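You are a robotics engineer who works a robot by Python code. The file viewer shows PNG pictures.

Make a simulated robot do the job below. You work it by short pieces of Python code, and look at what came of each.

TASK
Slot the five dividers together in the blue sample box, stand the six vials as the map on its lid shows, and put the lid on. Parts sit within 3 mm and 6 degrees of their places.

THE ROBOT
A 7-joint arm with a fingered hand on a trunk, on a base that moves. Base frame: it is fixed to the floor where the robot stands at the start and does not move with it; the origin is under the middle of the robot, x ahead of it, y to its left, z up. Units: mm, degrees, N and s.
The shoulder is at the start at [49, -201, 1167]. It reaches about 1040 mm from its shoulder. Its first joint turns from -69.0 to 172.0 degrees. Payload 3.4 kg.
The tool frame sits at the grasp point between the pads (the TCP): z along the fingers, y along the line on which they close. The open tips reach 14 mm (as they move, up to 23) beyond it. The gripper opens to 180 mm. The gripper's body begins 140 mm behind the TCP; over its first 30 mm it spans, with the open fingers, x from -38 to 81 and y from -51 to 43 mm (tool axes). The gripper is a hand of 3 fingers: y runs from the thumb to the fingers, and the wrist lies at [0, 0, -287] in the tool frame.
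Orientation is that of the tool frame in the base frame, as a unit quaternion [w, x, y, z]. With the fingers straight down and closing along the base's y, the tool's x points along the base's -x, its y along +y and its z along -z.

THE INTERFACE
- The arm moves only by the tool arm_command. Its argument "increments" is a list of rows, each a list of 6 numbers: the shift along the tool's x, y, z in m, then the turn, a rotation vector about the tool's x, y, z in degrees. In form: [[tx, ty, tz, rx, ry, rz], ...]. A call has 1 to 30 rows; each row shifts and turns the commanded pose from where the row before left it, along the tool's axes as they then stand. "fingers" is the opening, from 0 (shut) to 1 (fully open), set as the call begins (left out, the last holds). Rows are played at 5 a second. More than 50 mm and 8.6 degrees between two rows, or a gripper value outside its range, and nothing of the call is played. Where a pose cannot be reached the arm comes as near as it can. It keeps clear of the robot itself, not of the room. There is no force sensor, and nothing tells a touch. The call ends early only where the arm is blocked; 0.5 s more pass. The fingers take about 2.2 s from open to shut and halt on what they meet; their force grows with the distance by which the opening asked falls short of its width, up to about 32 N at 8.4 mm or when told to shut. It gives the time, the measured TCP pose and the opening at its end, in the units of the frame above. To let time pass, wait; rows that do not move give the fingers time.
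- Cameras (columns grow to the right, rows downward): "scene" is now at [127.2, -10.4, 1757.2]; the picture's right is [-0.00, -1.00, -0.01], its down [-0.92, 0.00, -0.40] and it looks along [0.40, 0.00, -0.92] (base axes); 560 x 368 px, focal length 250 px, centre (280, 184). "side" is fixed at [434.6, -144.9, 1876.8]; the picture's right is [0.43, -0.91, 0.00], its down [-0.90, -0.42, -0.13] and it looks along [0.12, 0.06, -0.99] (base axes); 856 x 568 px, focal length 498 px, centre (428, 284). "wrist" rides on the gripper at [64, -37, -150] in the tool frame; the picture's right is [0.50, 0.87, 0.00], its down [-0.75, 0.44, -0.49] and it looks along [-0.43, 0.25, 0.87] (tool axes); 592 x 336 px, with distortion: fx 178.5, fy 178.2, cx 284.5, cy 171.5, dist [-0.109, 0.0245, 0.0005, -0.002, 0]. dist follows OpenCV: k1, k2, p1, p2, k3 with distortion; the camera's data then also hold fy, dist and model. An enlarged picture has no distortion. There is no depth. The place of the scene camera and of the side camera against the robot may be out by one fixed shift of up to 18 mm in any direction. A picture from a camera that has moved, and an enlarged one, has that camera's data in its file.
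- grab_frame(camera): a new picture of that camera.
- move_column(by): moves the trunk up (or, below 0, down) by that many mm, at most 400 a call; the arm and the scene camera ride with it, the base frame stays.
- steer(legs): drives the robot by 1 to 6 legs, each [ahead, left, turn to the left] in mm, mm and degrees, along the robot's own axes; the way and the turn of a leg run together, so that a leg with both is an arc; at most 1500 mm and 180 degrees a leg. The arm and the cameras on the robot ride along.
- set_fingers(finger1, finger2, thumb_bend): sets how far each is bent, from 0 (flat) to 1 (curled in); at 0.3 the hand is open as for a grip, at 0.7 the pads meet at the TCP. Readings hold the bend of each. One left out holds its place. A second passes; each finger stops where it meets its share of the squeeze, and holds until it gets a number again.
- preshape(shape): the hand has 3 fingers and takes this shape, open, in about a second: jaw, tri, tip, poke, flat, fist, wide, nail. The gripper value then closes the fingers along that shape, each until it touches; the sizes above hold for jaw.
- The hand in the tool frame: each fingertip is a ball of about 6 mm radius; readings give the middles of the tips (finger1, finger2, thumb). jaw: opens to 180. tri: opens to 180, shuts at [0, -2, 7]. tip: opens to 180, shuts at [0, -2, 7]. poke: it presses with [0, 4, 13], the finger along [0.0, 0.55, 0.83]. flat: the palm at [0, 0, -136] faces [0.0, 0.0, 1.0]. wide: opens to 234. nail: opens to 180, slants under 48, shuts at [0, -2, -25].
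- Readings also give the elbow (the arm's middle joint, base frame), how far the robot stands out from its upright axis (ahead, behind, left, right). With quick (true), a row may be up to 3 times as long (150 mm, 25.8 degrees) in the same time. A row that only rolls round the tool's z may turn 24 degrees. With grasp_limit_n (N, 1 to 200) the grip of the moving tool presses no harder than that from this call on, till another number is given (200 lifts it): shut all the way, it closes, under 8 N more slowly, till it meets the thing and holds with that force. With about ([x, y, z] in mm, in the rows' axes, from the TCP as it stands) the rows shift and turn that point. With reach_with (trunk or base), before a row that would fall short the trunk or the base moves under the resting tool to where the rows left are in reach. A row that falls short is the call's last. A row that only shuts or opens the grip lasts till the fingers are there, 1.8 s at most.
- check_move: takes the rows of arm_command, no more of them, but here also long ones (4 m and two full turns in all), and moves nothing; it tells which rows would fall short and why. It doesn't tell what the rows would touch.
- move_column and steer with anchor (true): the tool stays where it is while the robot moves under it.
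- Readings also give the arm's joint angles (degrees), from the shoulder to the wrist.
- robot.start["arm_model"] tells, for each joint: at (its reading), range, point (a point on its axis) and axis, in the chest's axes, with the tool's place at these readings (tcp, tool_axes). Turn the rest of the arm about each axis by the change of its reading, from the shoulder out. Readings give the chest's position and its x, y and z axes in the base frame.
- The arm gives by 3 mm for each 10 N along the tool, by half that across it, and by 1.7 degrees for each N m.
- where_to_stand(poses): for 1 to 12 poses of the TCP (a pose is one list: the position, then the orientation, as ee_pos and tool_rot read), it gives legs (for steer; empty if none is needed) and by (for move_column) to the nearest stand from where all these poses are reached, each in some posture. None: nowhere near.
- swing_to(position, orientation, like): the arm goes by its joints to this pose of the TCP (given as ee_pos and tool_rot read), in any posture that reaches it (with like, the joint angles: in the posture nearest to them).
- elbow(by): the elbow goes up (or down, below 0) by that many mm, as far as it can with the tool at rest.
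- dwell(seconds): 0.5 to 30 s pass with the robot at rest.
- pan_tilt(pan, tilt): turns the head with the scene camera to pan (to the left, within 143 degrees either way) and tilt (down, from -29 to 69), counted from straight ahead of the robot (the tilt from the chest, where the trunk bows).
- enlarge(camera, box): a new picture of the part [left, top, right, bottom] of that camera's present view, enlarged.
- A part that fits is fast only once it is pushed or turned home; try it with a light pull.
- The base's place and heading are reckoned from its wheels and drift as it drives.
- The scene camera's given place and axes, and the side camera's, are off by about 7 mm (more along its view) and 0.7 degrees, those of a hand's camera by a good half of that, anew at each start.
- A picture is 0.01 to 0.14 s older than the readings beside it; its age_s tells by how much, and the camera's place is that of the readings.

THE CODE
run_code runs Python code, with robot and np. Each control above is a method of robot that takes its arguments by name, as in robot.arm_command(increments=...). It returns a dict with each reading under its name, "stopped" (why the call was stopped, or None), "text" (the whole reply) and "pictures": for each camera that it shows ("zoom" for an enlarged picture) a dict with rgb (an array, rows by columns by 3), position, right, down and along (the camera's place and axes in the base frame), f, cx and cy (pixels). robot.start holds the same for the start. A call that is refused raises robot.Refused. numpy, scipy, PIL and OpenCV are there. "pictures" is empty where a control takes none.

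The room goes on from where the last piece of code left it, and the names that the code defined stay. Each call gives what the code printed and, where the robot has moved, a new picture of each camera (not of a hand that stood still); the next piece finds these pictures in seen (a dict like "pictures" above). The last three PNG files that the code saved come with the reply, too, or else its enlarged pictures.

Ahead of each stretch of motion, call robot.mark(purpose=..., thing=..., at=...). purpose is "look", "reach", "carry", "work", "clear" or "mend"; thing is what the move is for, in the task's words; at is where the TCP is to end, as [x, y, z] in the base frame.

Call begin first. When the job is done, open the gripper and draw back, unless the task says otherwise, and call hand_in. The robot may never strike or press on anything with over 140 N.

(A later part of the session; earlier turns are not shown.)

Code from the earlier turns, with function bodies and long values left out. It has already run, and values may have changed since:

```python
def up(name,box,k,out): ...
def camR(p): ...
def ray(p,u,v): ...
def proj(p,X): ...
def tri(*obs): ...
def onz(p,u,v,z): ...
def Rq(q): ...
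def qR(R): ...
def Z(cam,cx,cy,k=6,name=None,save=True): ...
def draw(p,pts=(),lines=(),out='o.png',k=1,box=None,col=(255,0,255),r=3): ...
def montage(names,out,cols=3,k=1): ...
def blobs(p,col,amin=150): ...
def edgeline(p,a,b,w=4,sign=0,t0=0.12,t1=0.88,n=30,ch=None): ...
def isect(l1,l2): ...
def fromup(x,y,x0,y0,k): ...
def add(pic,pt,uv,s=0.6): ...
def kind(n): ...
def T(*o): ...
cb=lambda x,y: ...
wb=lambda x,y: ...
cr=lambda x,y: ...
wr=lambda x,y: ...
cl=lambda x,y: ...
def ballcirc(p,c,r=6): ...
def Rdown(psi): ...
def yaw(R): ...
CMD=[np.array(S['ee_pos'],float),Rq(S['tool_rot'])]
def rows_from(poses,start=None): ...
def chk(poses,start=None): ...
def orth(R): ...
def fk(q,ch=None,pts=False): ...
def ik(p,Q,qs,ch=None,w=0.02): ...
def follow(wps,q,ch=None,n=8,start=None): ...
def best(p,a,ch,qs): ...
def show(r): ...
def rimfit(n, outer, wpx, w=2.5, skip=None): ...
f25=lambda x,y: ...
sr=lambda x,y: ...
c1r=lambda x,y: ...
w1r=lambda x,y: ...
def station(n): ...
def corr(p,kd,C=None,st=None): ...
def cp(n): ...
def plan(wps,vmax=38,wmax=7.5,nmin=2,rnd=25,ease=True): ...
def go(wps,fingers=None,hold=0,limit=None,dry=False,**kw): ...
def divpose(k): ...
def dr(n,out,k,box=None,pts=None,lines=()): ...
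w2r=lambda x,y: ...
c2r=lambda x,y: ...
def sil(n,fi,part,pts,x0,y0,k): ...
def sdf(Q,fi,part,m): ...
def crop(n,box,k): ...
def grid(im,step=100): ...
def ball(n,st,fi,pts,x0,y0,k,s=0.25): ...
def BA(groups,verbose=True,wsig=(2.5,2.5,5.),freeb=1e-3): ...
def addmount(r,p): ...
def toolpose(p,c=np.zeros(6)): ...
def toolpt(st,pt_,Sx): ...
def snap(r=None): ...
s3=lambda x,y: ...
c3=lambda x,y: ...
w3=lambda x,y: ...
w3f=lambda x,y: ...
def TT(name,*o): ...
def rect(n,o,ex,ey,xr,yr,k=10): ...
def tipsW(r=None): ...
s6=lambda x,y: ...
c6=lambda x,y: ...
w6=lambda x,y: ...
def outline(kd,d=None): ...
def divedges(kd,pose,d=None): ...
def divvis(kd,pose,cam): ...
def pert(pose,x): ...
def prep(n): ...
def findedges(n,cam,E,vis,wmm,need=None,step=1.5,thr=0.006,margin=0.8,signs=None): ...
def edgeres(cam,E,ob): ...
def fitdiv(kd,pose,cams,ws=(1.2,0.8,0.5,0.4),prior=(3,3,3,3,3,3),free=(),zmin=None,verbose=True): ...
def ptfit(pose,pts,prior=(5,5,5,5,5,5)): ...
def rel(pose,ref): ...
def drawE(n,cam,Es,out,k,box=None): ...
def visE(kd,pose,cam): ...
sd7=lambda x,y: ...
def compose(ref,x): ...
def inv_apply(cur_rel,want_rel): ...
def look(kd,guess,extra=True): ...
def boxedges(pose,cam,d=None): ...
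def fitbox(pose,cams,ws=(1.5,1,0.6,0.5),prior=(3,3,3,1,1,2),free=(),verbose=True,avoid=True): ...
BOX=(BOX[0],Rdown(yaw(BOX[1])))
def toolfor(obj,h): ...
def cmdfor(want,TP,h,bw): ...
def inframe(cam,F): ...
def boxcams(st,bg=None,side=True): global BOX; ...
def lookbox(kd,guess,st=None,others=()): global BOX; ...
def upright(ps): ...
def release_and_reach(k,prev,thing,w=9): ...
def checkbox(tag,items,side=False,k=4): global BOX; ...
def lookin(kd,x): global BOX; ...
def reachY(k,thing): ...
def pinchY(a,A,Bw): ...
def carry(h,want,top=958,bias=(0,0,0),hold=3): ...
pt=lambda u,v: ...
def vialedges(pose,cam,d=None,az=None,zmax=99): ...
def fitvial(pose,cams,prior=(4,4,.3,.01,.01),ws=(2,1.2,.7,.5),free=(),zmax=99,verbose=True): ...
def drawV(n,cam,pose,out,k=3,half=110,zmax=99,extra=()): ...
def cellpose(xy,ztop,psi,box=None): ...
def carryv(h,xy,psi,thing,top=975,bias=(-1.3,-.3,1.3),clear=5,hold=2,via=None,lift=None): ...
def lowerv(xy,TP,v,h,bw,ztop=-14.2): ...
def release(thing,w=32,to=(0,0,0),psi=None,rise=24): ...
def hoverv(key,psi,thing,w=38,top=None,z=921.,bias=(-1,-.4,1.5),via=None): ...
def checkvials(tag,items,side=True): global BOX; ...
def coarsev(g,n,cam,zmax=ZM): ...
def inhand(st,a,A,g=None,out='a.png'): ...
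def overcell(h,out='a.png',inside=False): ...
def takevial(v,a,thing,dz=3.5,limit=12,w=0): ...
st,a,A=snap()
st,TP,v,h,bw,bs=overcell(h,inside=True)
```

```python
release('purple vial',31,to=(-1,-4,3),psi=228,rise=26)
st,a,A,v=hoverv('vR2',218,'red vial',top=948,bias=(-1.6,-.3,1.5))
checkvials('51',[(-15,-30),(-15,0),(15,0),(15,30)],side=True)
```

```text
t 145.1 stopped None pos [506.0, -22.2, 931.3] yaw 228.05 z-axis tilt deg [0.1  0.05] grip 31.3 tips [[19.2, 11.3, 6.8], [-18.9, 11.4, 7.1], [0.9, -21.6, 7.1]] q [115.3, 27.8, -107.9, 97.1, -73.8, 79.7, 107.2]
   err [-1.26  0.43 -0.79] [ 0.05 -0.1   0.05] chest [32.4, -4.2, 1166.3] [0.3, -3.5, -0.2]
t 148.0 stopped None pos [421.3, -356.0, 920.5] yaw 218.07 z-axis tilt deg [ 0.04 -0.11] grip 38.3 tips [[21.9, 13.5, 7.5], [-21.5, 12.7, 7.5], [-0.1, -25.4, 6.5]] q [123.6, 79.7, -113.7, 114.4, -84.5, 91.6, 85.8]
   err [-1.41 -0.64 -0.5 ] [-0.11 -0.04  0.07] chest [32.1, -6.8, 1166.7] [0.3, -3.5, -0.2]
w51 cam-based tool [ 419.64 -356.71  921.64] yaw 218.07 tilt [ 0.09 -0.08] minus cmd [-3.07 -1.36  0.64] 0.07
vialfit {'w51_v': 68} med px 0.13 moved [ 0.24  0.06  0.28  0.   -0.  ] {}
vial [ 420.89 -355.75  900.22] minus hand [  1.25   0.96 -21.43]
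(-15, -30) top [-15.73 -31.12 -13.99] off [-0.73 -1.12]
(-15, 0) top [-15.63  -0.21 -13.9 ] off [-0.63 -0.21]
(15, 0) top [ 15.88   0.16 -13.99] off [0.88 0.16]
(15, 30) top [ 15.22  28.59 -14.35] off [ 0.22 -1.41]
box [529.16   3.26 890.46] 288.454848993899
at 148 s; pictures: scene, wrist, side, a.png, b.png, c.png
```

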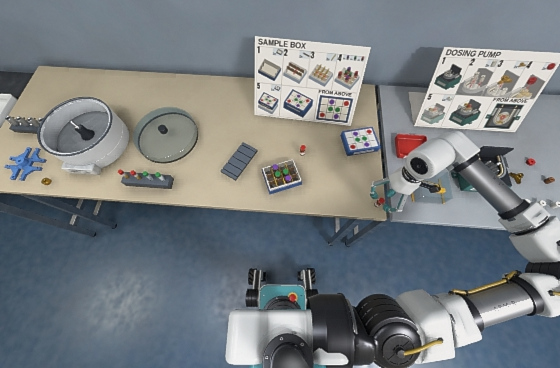

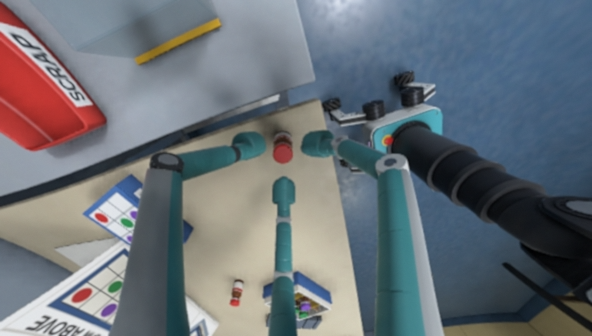

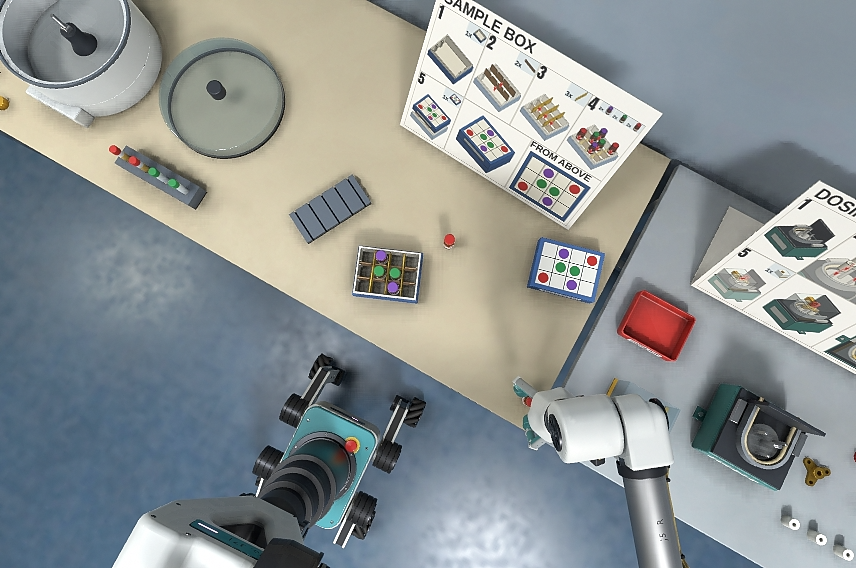

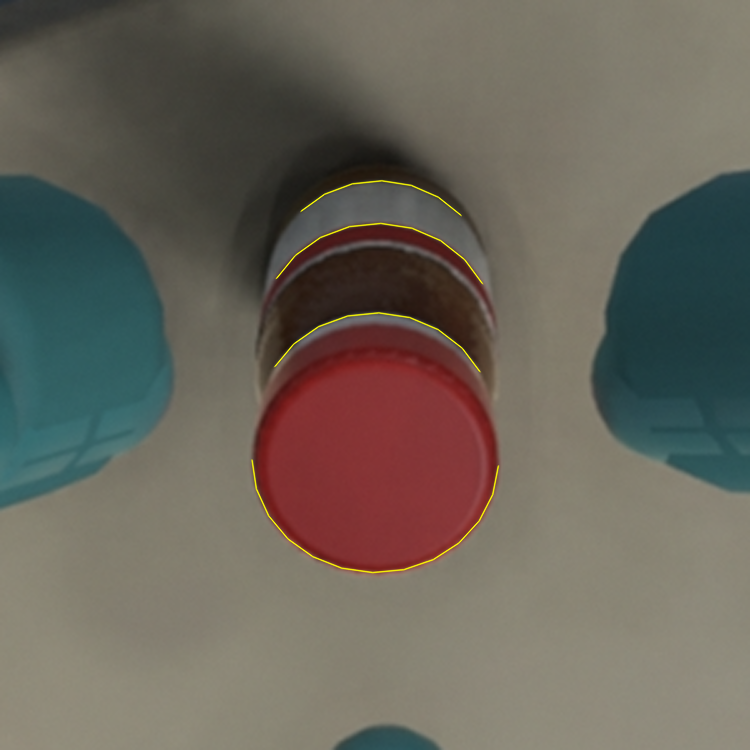

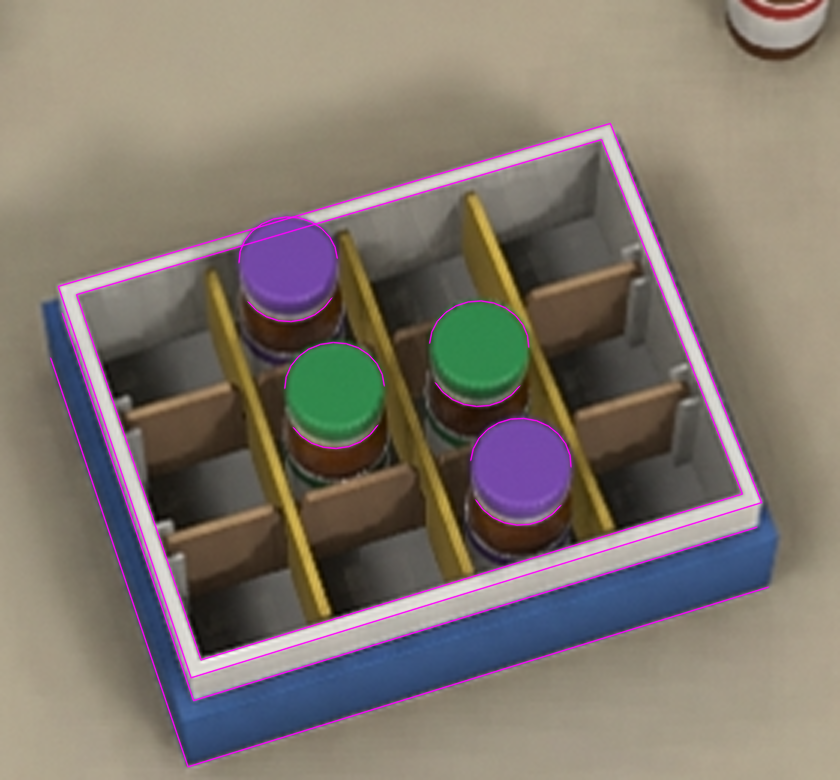

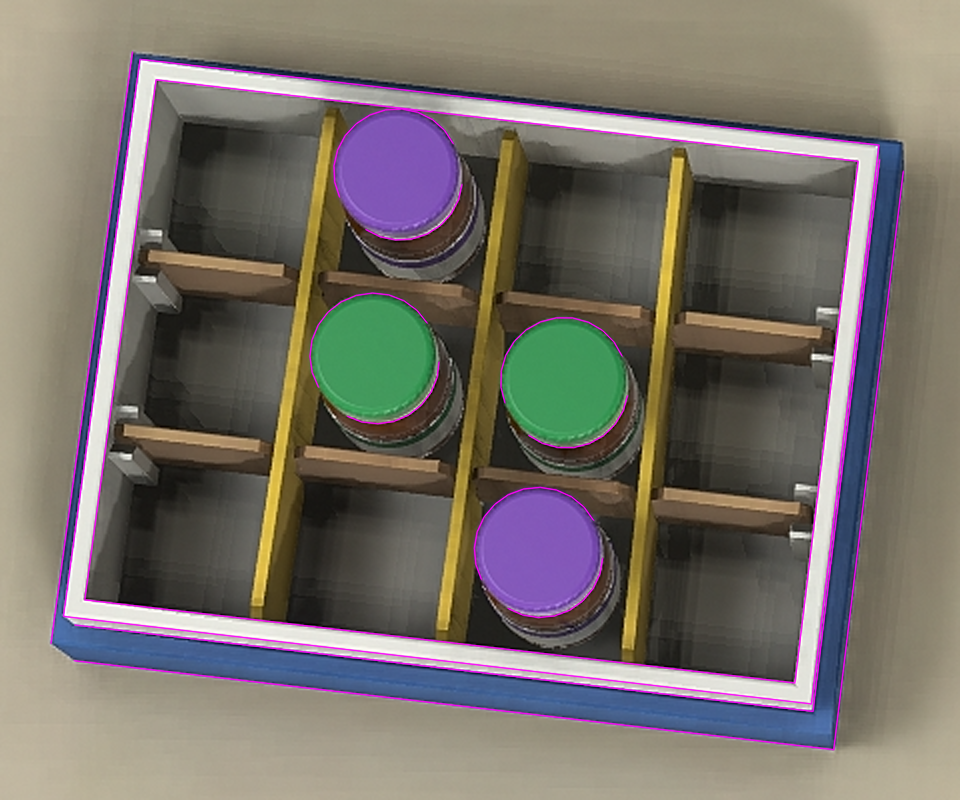

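```python
takevial(v[0],a,'red vial',dz=4.2,limit=10,w=0)
st,a,A=snap();v,h=inhand(st,a,A)
```

```text
t 149.1 stopped None pos [423.0, -354.3, 904.4] yaw 217.81 z-axis tilt deg [-0.18 -0.18] grip 38.3 tips [[21.9, 13.5, 7.5], [-21.5, 12.7, 7.5], [-0.1, -25.4, 6.5]] q [121.2, 79.2, -114.9, 114.1, -85.8, 88.8, 85.9]
   err [-0.96  0.1   0.63] [-0.18  0.18 -0.19] chest [31.1, -6.4, 1170.7] [0.3, -3.5, -0.2]
t 150.4 stopped None pos [423.2, -354.3, 904.5] yaw 217.81 z-axis tilt deg [-0.07 -0.15] grip 18.4 tips [[14.0, 9.4, 6.7], [-11.9, 6.5, 5.8], [-0.3, -13.0, 5.4]] q [121.2, 79.2, -114.8, 114.1, -85.8, 88.8, 85.9]
   err [-0.76  0.1   0.73] [-0.15  0.07 -0.19] chest [31.2, -6.4, 1170.7] [0.3, -3.5, -0.2]
w52 cam-based tool [ 421.23 -355.01  904.29] yaw 217.96 tilt [-0.08 -0.06] minus cmd [-2.73 -0.61  0.52] -0.04
coarse [ 0.96  1.65  1.31  1.    1.6  -0.  ]
vialfit {'w52_v': 55} med px 0.07 moved [-0.08  0.3   0.68  0.7  -0.22] {}
vial top [ 419.01 -354.72  901.6 ] bottom [ 420.32 -356.23  851.94] tilt [ 1.51 -1.74] in hand [ 1.57  1.59  2.69  2.3  -0.22 -0.  ]
at 150 s; pictures: scene, wrist, side, a.png
```

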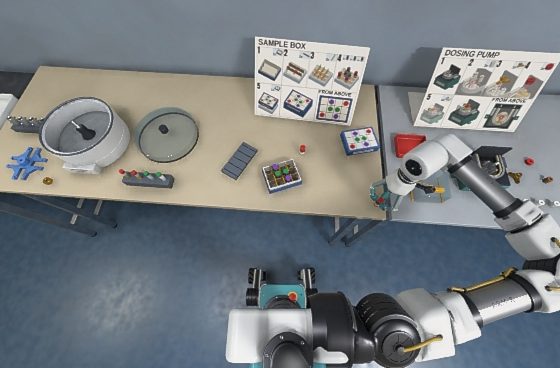

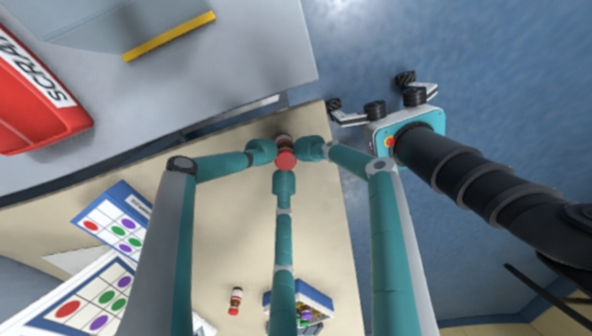

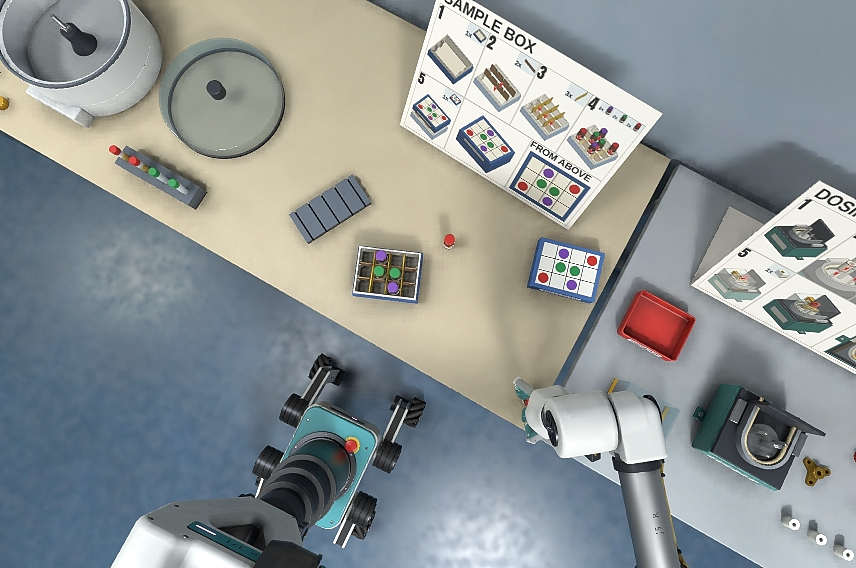

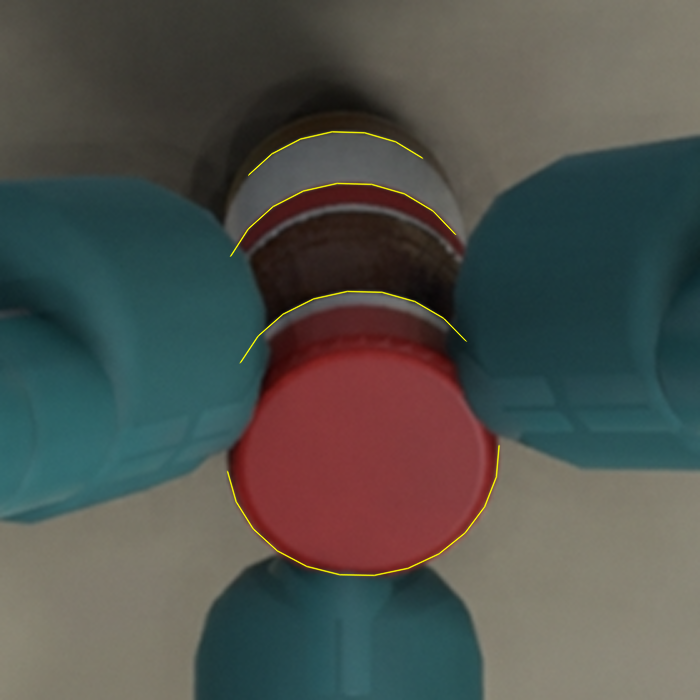

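```python
carryv(h,(-45,30),198,'red vial',top=976,bias=(-1.8,-.2,1.5),lift=950,via=(468,-190))
st,TP,v,h,bw,bs=overcell(h)
```

```text
t 154.4 stopped None pos [490.6, 37.1, 946.8] yaw 198.08 z-axis tilt deg [-0.94  2.29] grip 18.5 tips [[13.3, 8.0, 7.1], [-12.6, 7.3, 6.2], [-0.3, -13.0, 5.4]] q [116.5, 21.1, -108.5, 94.7, -69.2, 76.8, 140.1]
   err [0.32 1.58 0.52] [0.17 0.02 0.08] chest [31.3, -2.8, 1171.4] [0.3, -3.6, -0.2]
w53 cam-based tool [489.35  36.31 946.31] yaw 198.13 tilt [-0.99  2.21] minus cmd [-0.94  0.79  0.03] 0.13
coarse [ 0.9  -0.19 -0.85 -1.   -1.6  -0.  ]
vialfit {'w53_v': 53} med px 0.11 moved [-0.19  0.46  1.3   1.09 -0.72] {}
boxfit {'sc53_b': 322} med px 0.13 moved [-0.02 -0.04  0.    0.   -0.   -0.01] {}
boxfit {'w53_b': 317} med px 0.11 moved [ 0.77  0.81  0.99  0.4  -0.01 -0.01] {}
in hand [ 1.19  1.23  2.96  1.79 -0.93 -0.01] 
in box: top [-46.07  27.34 -54.12] bottom [-46.6   27.09  -4.43] lean [-0.61 -0.29]
at 154 s; pictures: scene, wrist, side, c.png, a.png, b.png
```

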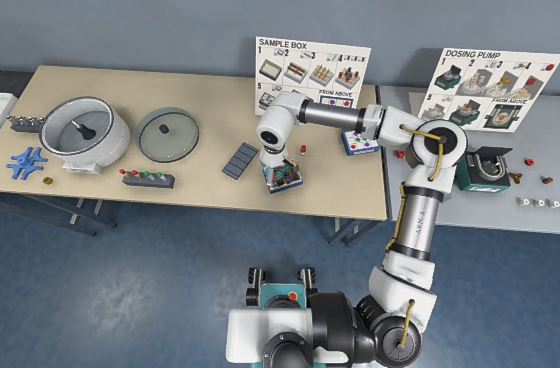

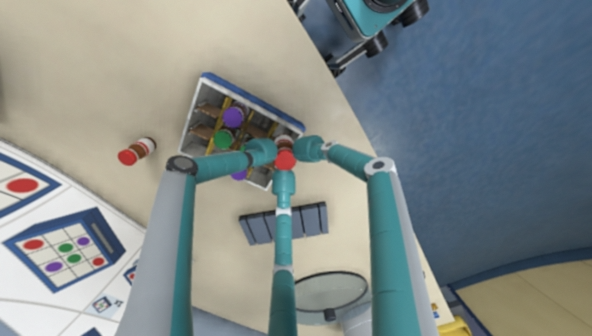

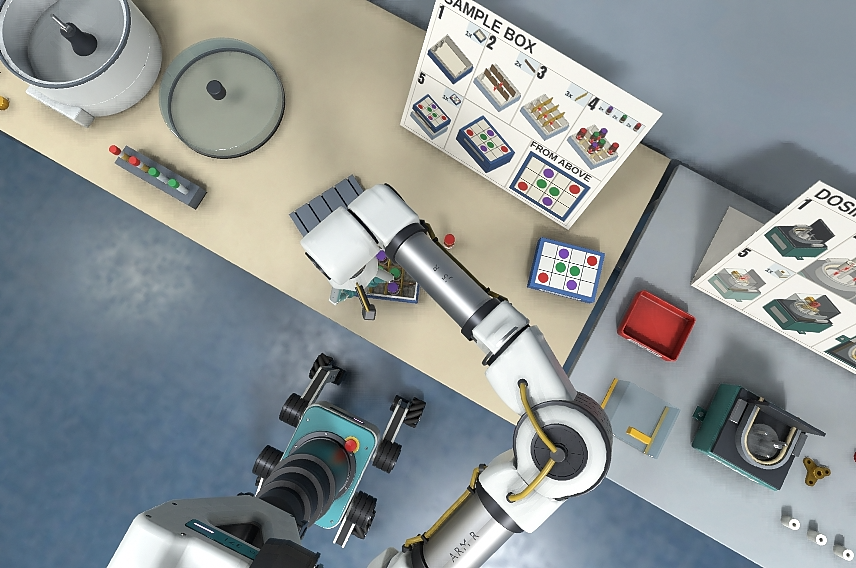

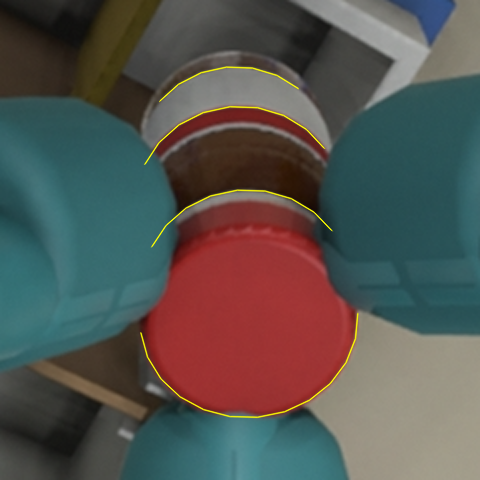

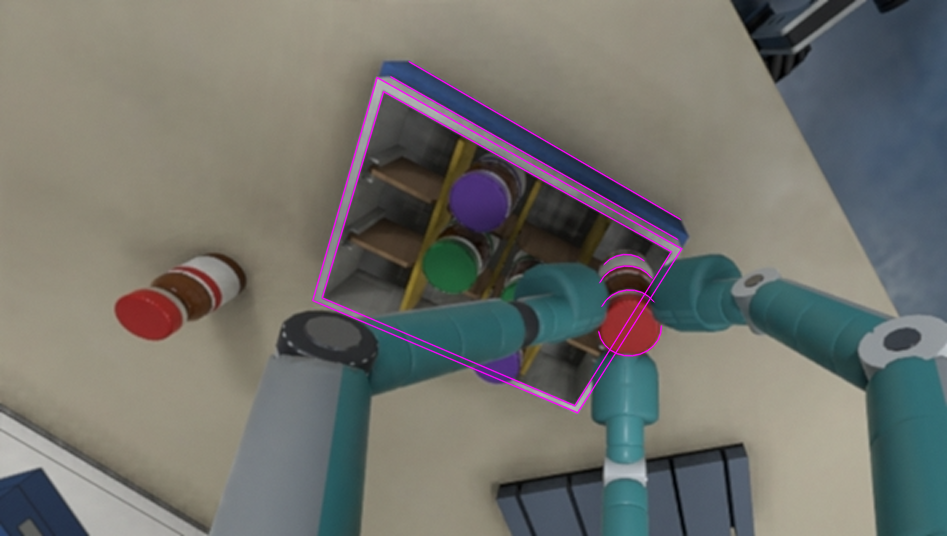

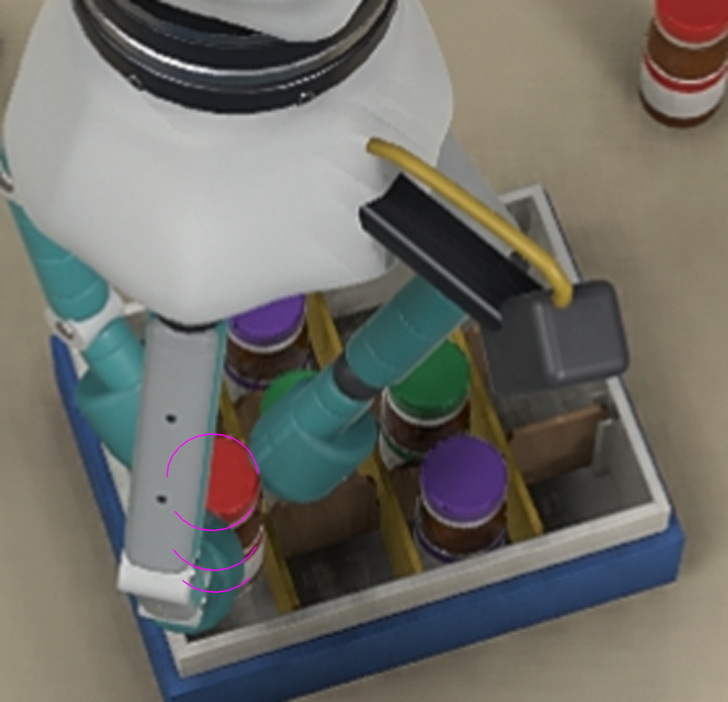

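```python
lowerv((-45.2,29.8),TP,v,h,bw,ztop=-14.0)
st,TP,v,h,bw,bs=overcell(h,inside=True)
```

```text
t 156.4 stopped None pos [487.9, 33.7, 905.7] yaw 198.10 z-axis tilt deg [-1.72  1.35] grip 18.5 tips [[13.3, 8.0, 7.1], [-10.9, 8.0, 6.7], [-0.3, -13.0, 5.4]] q [113.6, 20.3, -110.5, 95.1, -71.9, 74.6, 141.0]
   err [-0.62 -0.35 -0.44] [0.04 0.35 0.1 ] chest [31.2, -2.9, 1171.4] [0.3, -3.5, -0.2]
w54 cam-based tool [486.76  32.59 906.99] yaw 198.12 tilt [-1.56  1.28] minus cmd [-1.76 -1.46  0.85] 0.13
vialfit {'w54_v': 32} med px 0.12 moved [ 0.82 -0.57 -2.   -0.55 -0.33] {}
boxfit {'sc54_b': 311} med px 0.18 moved [-0.05  0.02  0.    0.   -0.    0.04] {}
boxfit {'w54_b': 332} med px 0.16 moved [ 1.65  0.84  0.75  0.22 -0.47 -0.21] {}
in hand [ 2.04  0.72  0.95  1.24 -1.26 -0.02] 
in box: top [-43.83  31.93 -16.16] bottom [-43.82  31.97  33.54] lean [0.01 0.05]
at 156 s; pictures: scene, wrist, side, c.png, a.png, b.png
```

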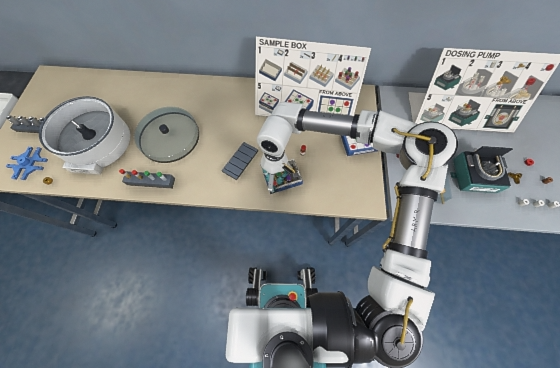

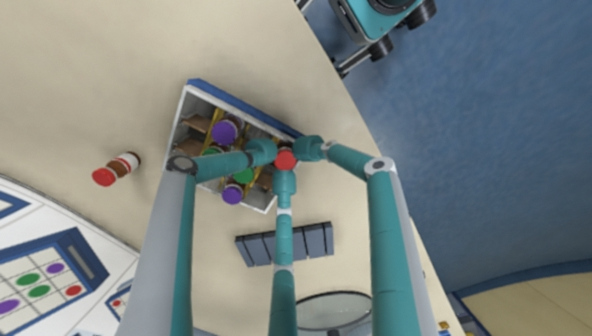

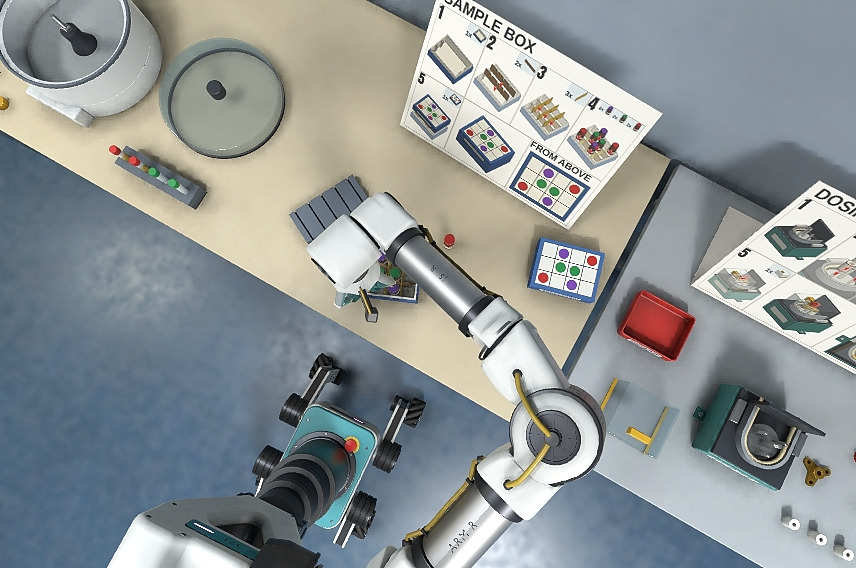

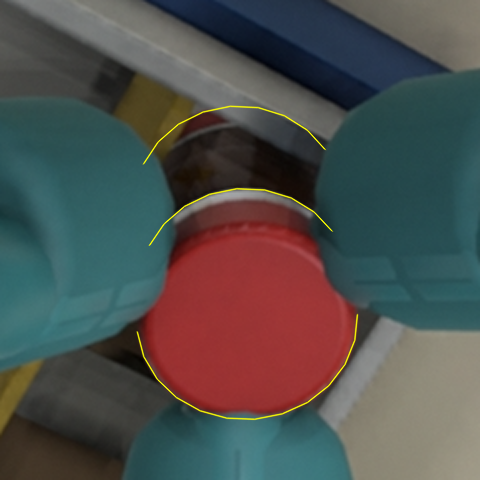

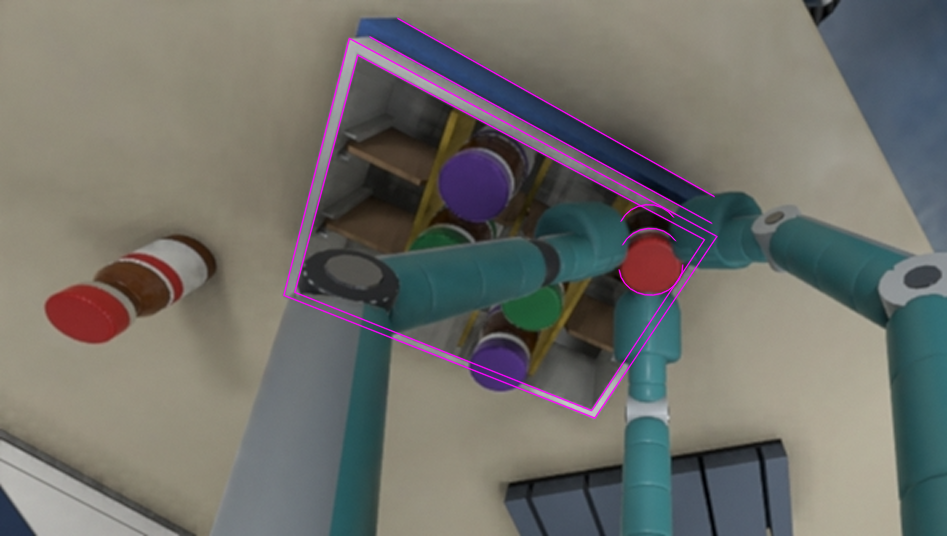

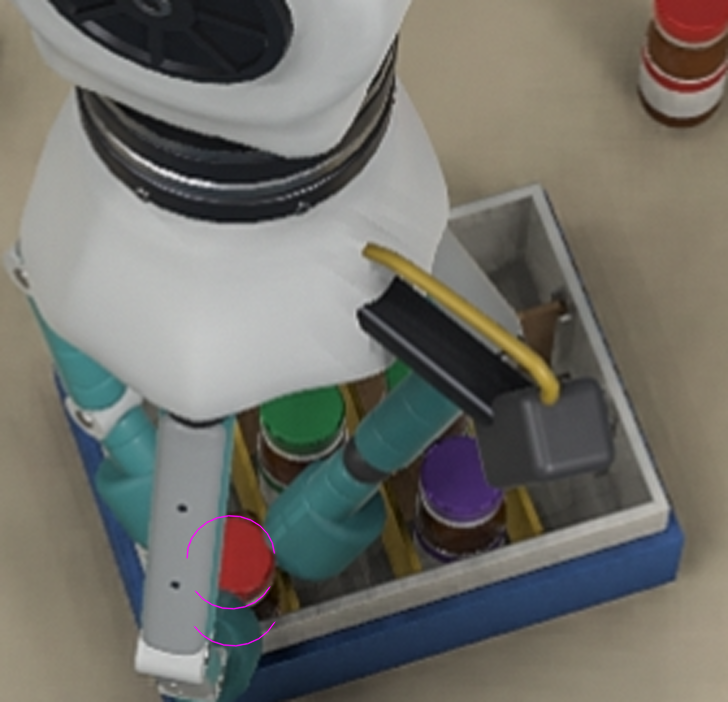

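```python
cams,bs,bw2=boxcams(st)
Z('scene',273,186,14,'sc54_v',False)
cs={'sc54_v':inframe(cp('sc54_v'),bs),'w54_v':inframe(cp('w54_v'),bw2)}
for z0 in(-14,-16):
    vb,_=fitvial((np.array([-44.2,31.2,z0]),np.eye(3)),cs,prior=(3,3,3,.3,.3),ws=(1,.7,.5),zmax=12);print(vb[0])
    vb1,_=fitvial((np.array([-44.2,31.2,z0]),np.eye(3)),{'w54_v':cs['w54_v']},prior=(3,3,.01,.3,.3),ws=(1,.7,.5),zmax=12);print(' wrist only',vb1[0])
drawV('sc54_v',cs['sc54_v'],(np.array([-44.3,31,-14]),np.eye(3)),'b.png',2.5,170,zmax=12)
drawV('w54_v',cs['w54_v'],(np.array([-44.3,31,-14]),np.eye(3)),'a.png',2.5,140,zmax=12)
```

```text
boxfit {'sc54_b': 311} med px 0.18 moved [-0.05  0.02  0.    0.   -0.    0.04] {}
boxfit {'w54_b': 332} med px 0.16 moved [ 1.65  0.84  0.75  0.22 -0.47 -0.21] {}
vialfit {'sc54_v': 6, 'w54_v': 25} med px 0.21 moved [ 0.27  0.65 -1.84 -0.02 -0.02] {}
[-43.93  31.85 -15.84]
vialfit {'w54_v': 25} med px 0.45 moved [-0.22  0.07 -0.   -0.    0.04] {}
 wrist only [-44.42  31.27 -14.  ]
vialfit {'sc54_v': 6, 'w54_v': 25} med px 0.20 moved [ 0.28  0.66  0.14 -0.02 -0.03] {}
[-43.92  31.86 -15.86]
vialfit {'w54_v': 25} med px 0.11 moved [ 0.32  0.69 -0.   -0.01 -0.01] {}
 wrist only [-43.88  31.89 -16.  ]
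at 156 s; pictures: b.png, a.png
```

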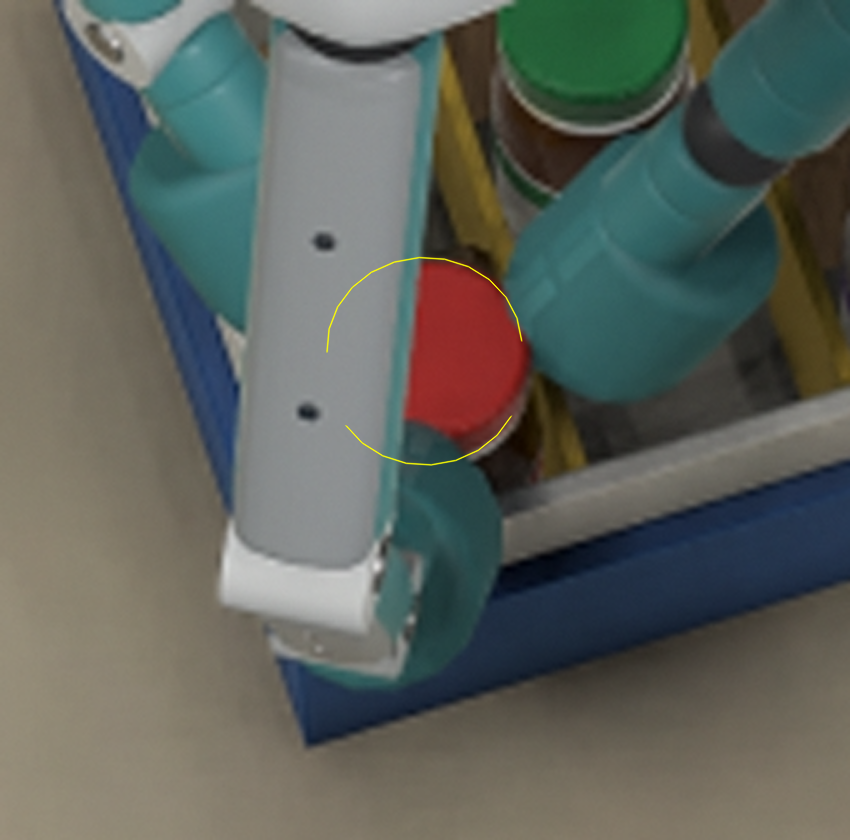

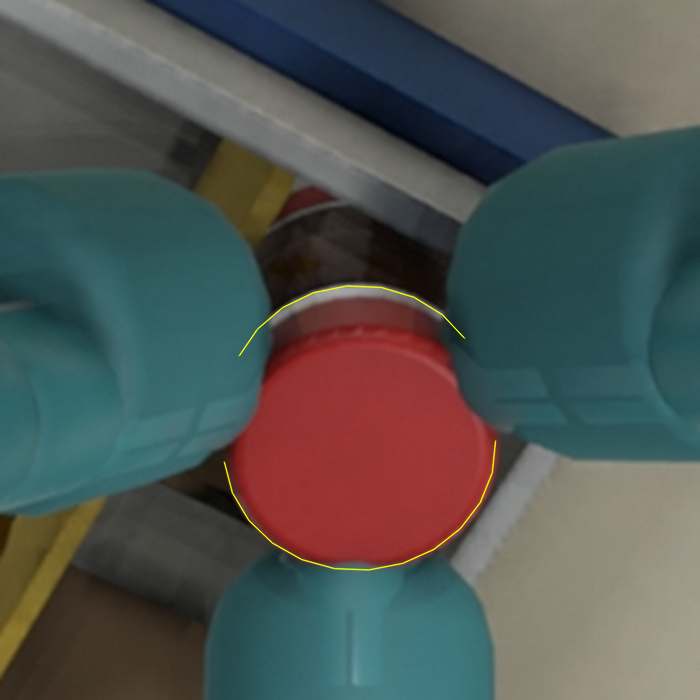

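```python
p0,R0=CMD[0].copy(),CMD[1].copy();d=BOX[1]@np.array([-1.1,-1.7,0])
poses=[(p0+d,R0),(p0+d+[0,0,-.6],R0),(p0+d+[0,0,-1.8],R0),(p0+d+[0,0,-1.8],R0)]
r=robot.arm_command(increments=rows_from(poses));CMD[:]=poses[-1];show(r)
st,TP,v,h,bw,bs=overcell(h,inside=True)
```

```text
t 157.3 stopped None pos [488.6, 36.2, 905.9] yaw 198.10 z-axis tilt deg [-1.72  1.35] grip 18.2 tips [[13.3, 8.0, 7.1], [-10.9, 8.0, 6.7], [-0.3, -13.0, 5.4]] q [113.5, 20.0, -110.4, 94.7, -71.8, 74.6, 140.9]
   err [-1.18  0.57  1.56] [0.04 0.35 0.1 ] chest [30.8, -3.0, 1171.5] [0.3, -3.5, -0.2]
w55 cam-based tool [487.67  36.28 906.94] yaw 198.12 tilt [-1.52  1.39] minus cmd [-2.11  0.65  2.6 ] 0.13
vialfit {'w55_v': 35} med px 0.21 moved [-0.65  0.29  1.34  0.58  1.72] {}
boxfit {'sc55_b': 302} med px 0.20 moved [-0.11 -0.13  0.    0.   -0.    0.06] {}
boxfit {'w55_b': 331} med px 0.14 moved [ 0.    0.35  0.49  0.4  -0.51 -0.19] {}
in hand [1.36 0.98 2.29 1.82 0.46 0.01] 
in box: top [-45.6   29.87 -14.54] bottom [-45.14  31.5   35.13] lean [0.53 1.88]
at 157 s; pictures: scene, wrist, side, c.png, a.png, b.png
```

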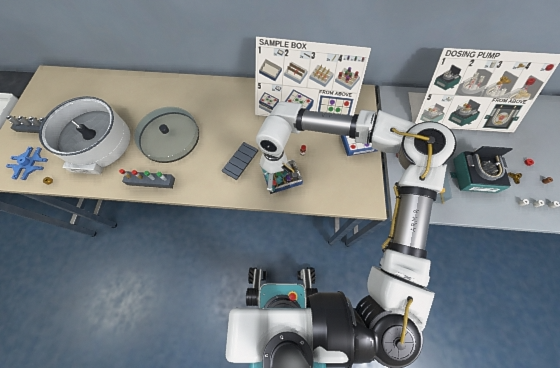

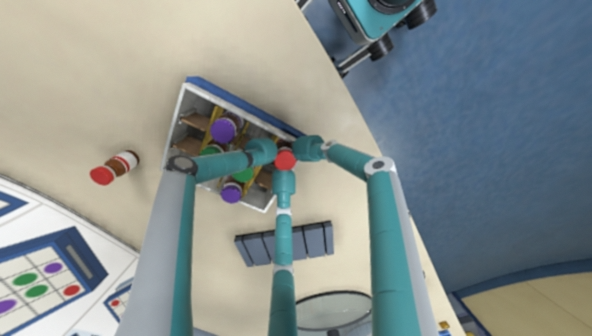

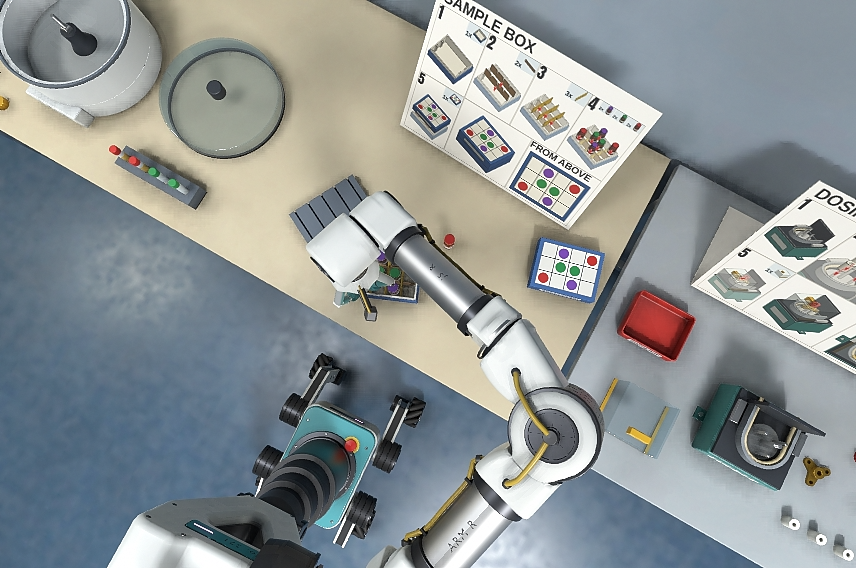

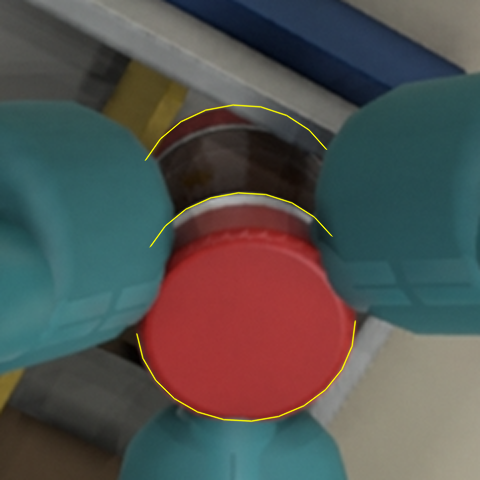

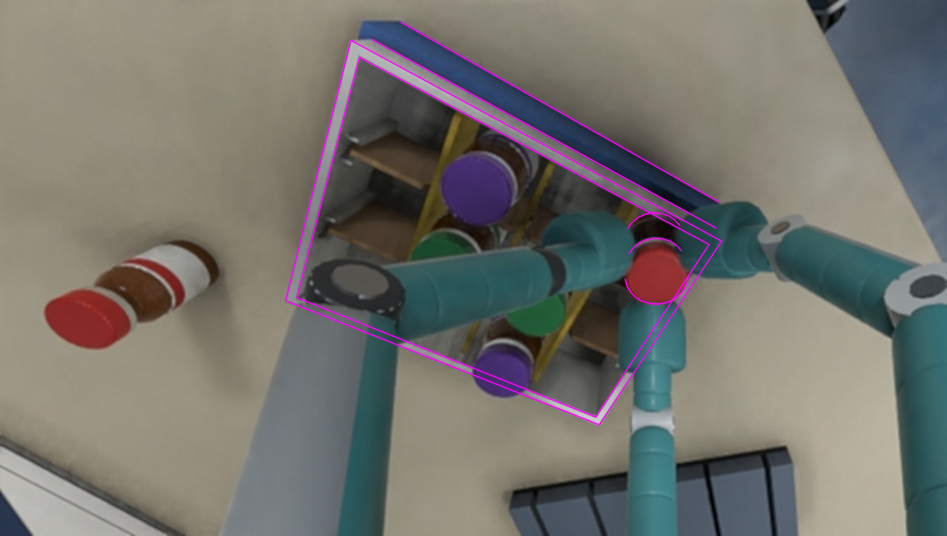

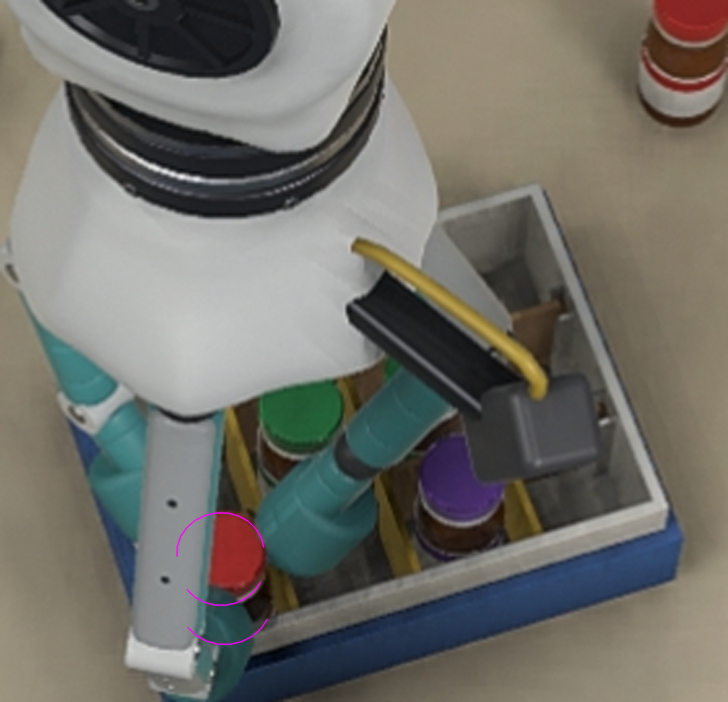

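```python
release('red vial',31,to=(2,-2,3),psi=199,rise=28)
st,a,A,v=hoverv('vR1',225,'red vial',top=946,bias=(-1.6,-.4,1.5))
checkvials('56',[(-15,-30),(-15,0),(15,0),(15,30),(-45,30)],side=True)
```

```text
t 160.0 stopped None pos [491.1, 35.0, 936.1] yaw 199.11 z-axis tilt deg [-0.21 -0.15] grip 32.0 tips [[19.0, 11.0, 6.8], [-18.2, 10.5, 7.0], [0.0, -21.1, 6.9]] q [116.3, 19.5, -109.3, 94.7, -71.0, 77.4, 140.7]
   err [-0.68  1.37  0.76] [-0.15  0.21  0.11] chest [31.1, -2.6, 1171.4] [0.3, -3.5, -0.2]
t 162.2 stopped None pos [642.3, -79.0, 921.3] yaw 225.03 z-axis tilt deg [-0.19  0.17] grip 39.7 tips [[21.8, 12.5, 6.8], [-22.0, 11.1, 7.5], [0.4, -24.9, 6.4]] q [111.0, 25.5, -110.1, 71.2, -72.5, 82.2, 87.1]
   err [-1.01  1.26  0.3 ] [0.17 0.19 0.03] chest [33.5, -3.8, 1166.5] [0.3, -3.5, -0.2]
w56 cam-based tool [642.32 -79.85 921.45] yaw 225.01 tilt [-0.04  0.14] minus cmd [-1.    0.41  0.45] 0.01
vialfit {'w56_v': 68} med px 0.16 moved [-0.35 -0.74  0.08  0.   -0.  ] {}
vial [642.49 -80.94 900.42] minus hand [  0.17  -1.09 -21.03]
(-15, -30) top [-15.77 -31.16 -13.76] off [-0.77 -1.16]
(-15, 0) top [-15.59  -0.26 -13.76] off [-0.59 -0.26]
(15, 0) top [ 15.89   0.15 -13.81] off [0.89 0.15]
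(15, 30) top [ 15.23  28.67 -14.84] off [ 0.23 -1.33]
(-45, 30) top [-44.8   30.69 -13.85] off [0.2  0.69]
box [529.24   3.23 890.46] 288.42023677679833
at 162 s; pictures: scene, wrist, side, a.png, b.png, c.png
```

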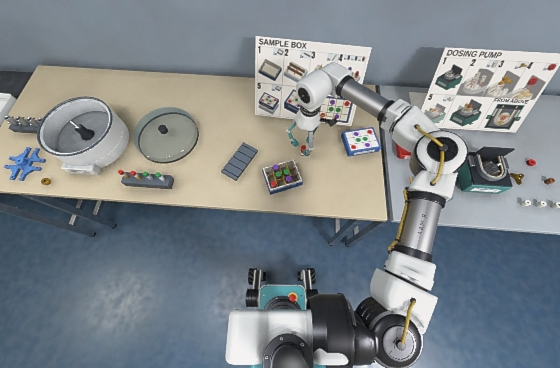

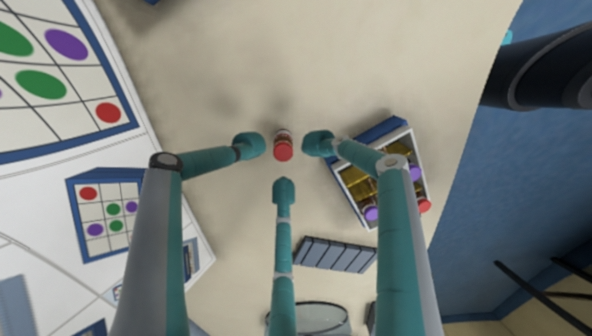

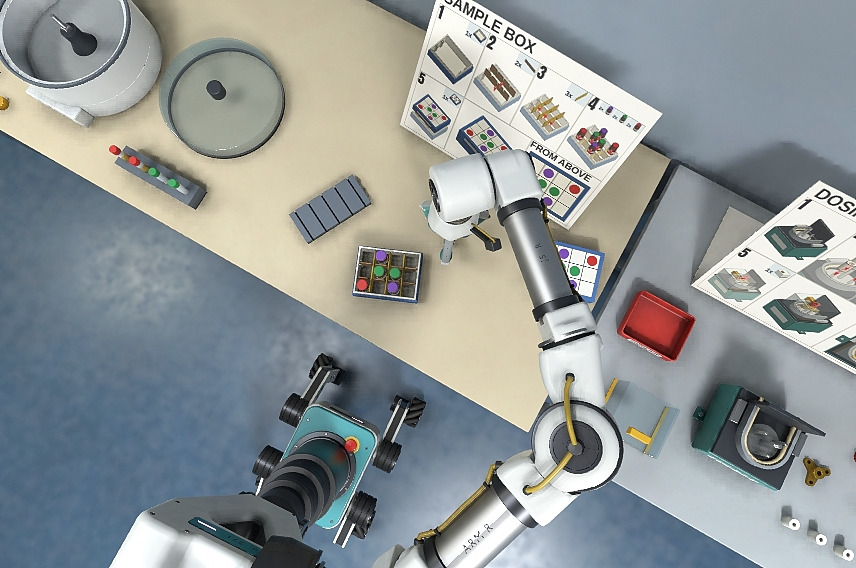

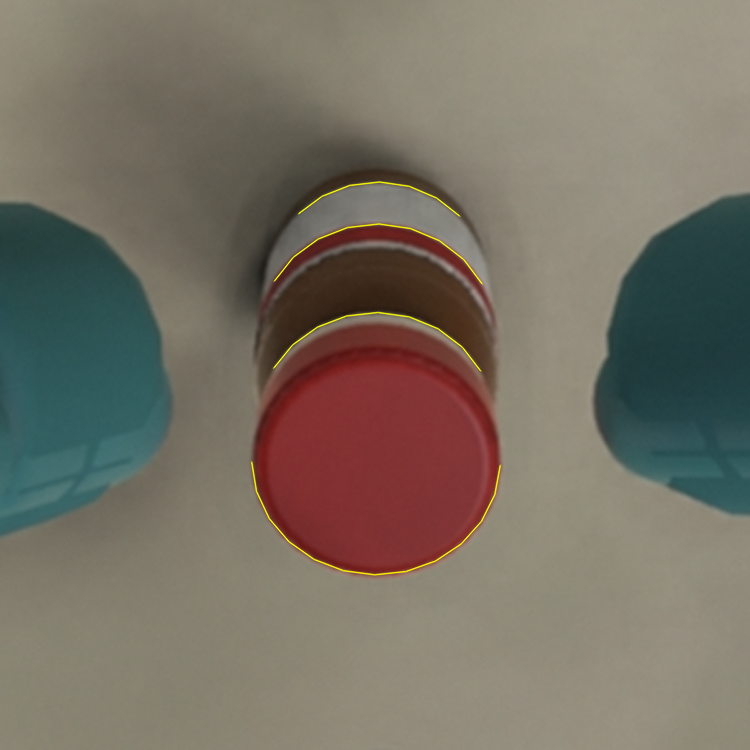

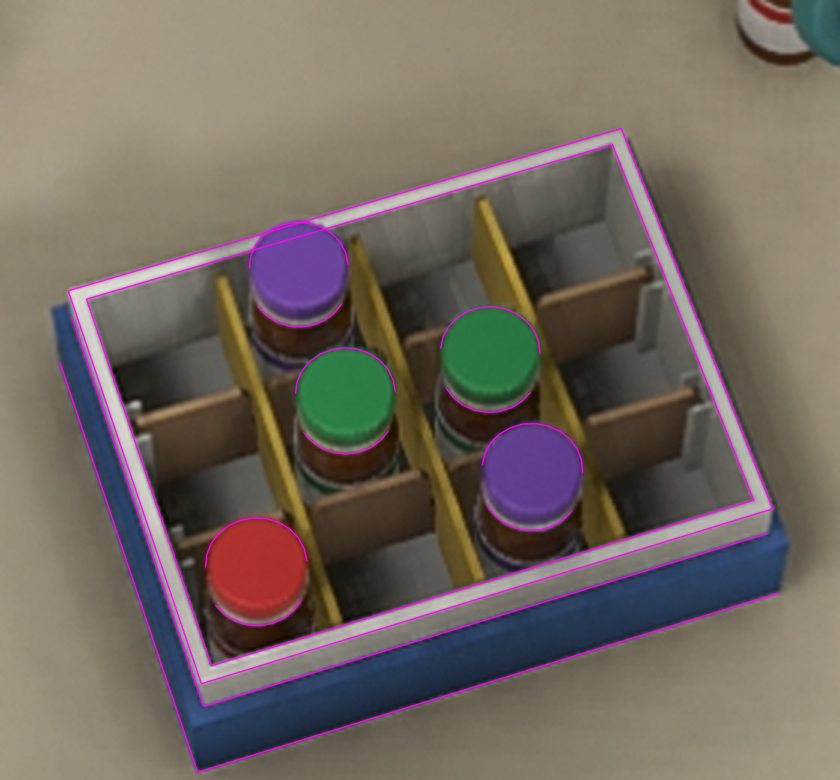

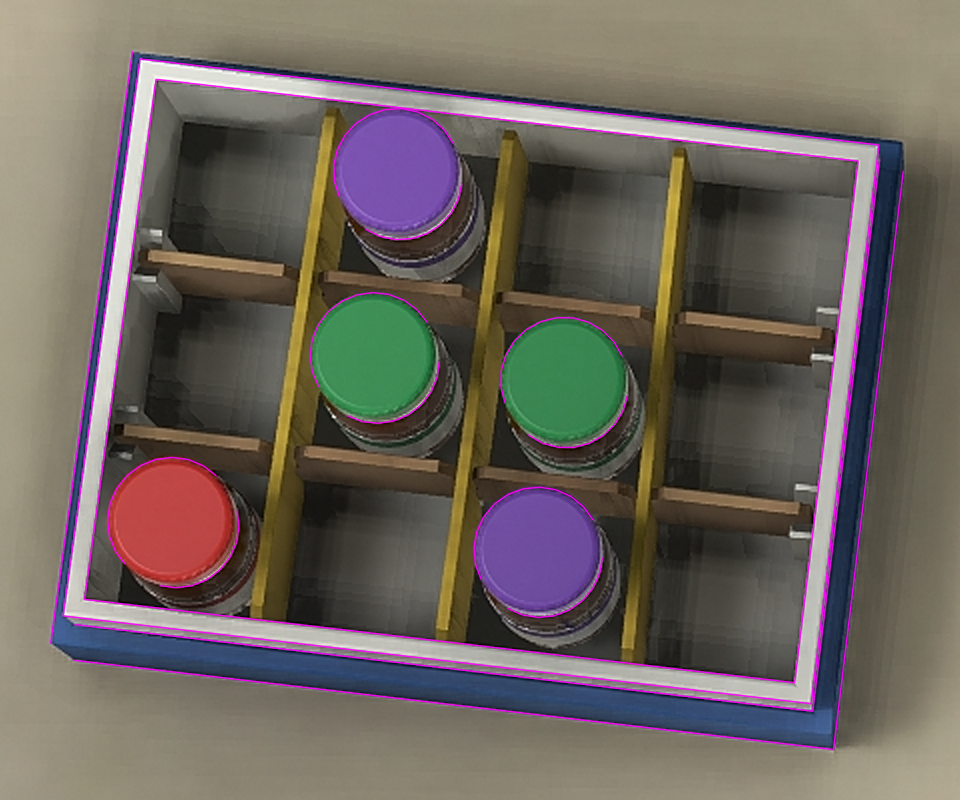

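```python
takevial(v[0],a,'red vial',dz=4.0,limit=10,w=0)
st,a,A=snap();v,h=inhand(st,a,A)
```

```text
t 163.1 stopped None pos [641.8, -79.8, 903.7] yaw 225.03 z-axis tilt deg [-0.04  0.11] grip 39.7 tips [[21.8, 12.5, 6.8], [-22.0, 11.1, 7.5], [0.4, -24.9, 6.4]] q [109.8, 25.6, -110.5, 71.6, -73.4, 80.9, 87.4]
   err [-1.68  1.54 -0.27] [0.11 0.04 0.03] chest [33.6, -3.7, 1166.4] [0.3, -3.5, -0.2]
t 165.1 stopped None pos [641.6, -79.9, 903.6] yaw 225.03 z-axis tilt deg [-0.19  0.17] grip 20.0 tips [[11.7, 6.5, 7.0], [-13.3, 7.1, 7.1], [-0.2, -14.3, 6.5]] q [109.8, 25.6, -110.5, 71.6, -73.4, 80.9, 87.4]
   err [-1.88  1.44 -0.37] [0.17 0.19 0.03] chest [33.6, -3.8, 1166.4] [0.3, -3.5, -0.2]
w57 cam-based tool [641.28 -80.81 904.84] yaw 225.03 tilt [-0.12  0.07] minus cmd [-2.2   0.53  0.87] 0.03
coarse [ 0.93  0.81 -0.02  0.    0.8  -0.  ]
vialfit {'w57_v': 55} med px 0.11 moved [-1.21  0.35  2.08  0.42  0.42] {}
vial top [641.35 -80.32 901.76] bottom [641.73 -81.26 852.07] tilt [ 0.44 -1.09] in hand [-0.4   0.3   3.08  1.22  0.42  0.  ]
at 165 s; pictures: scene, wrist, side, a.png
```

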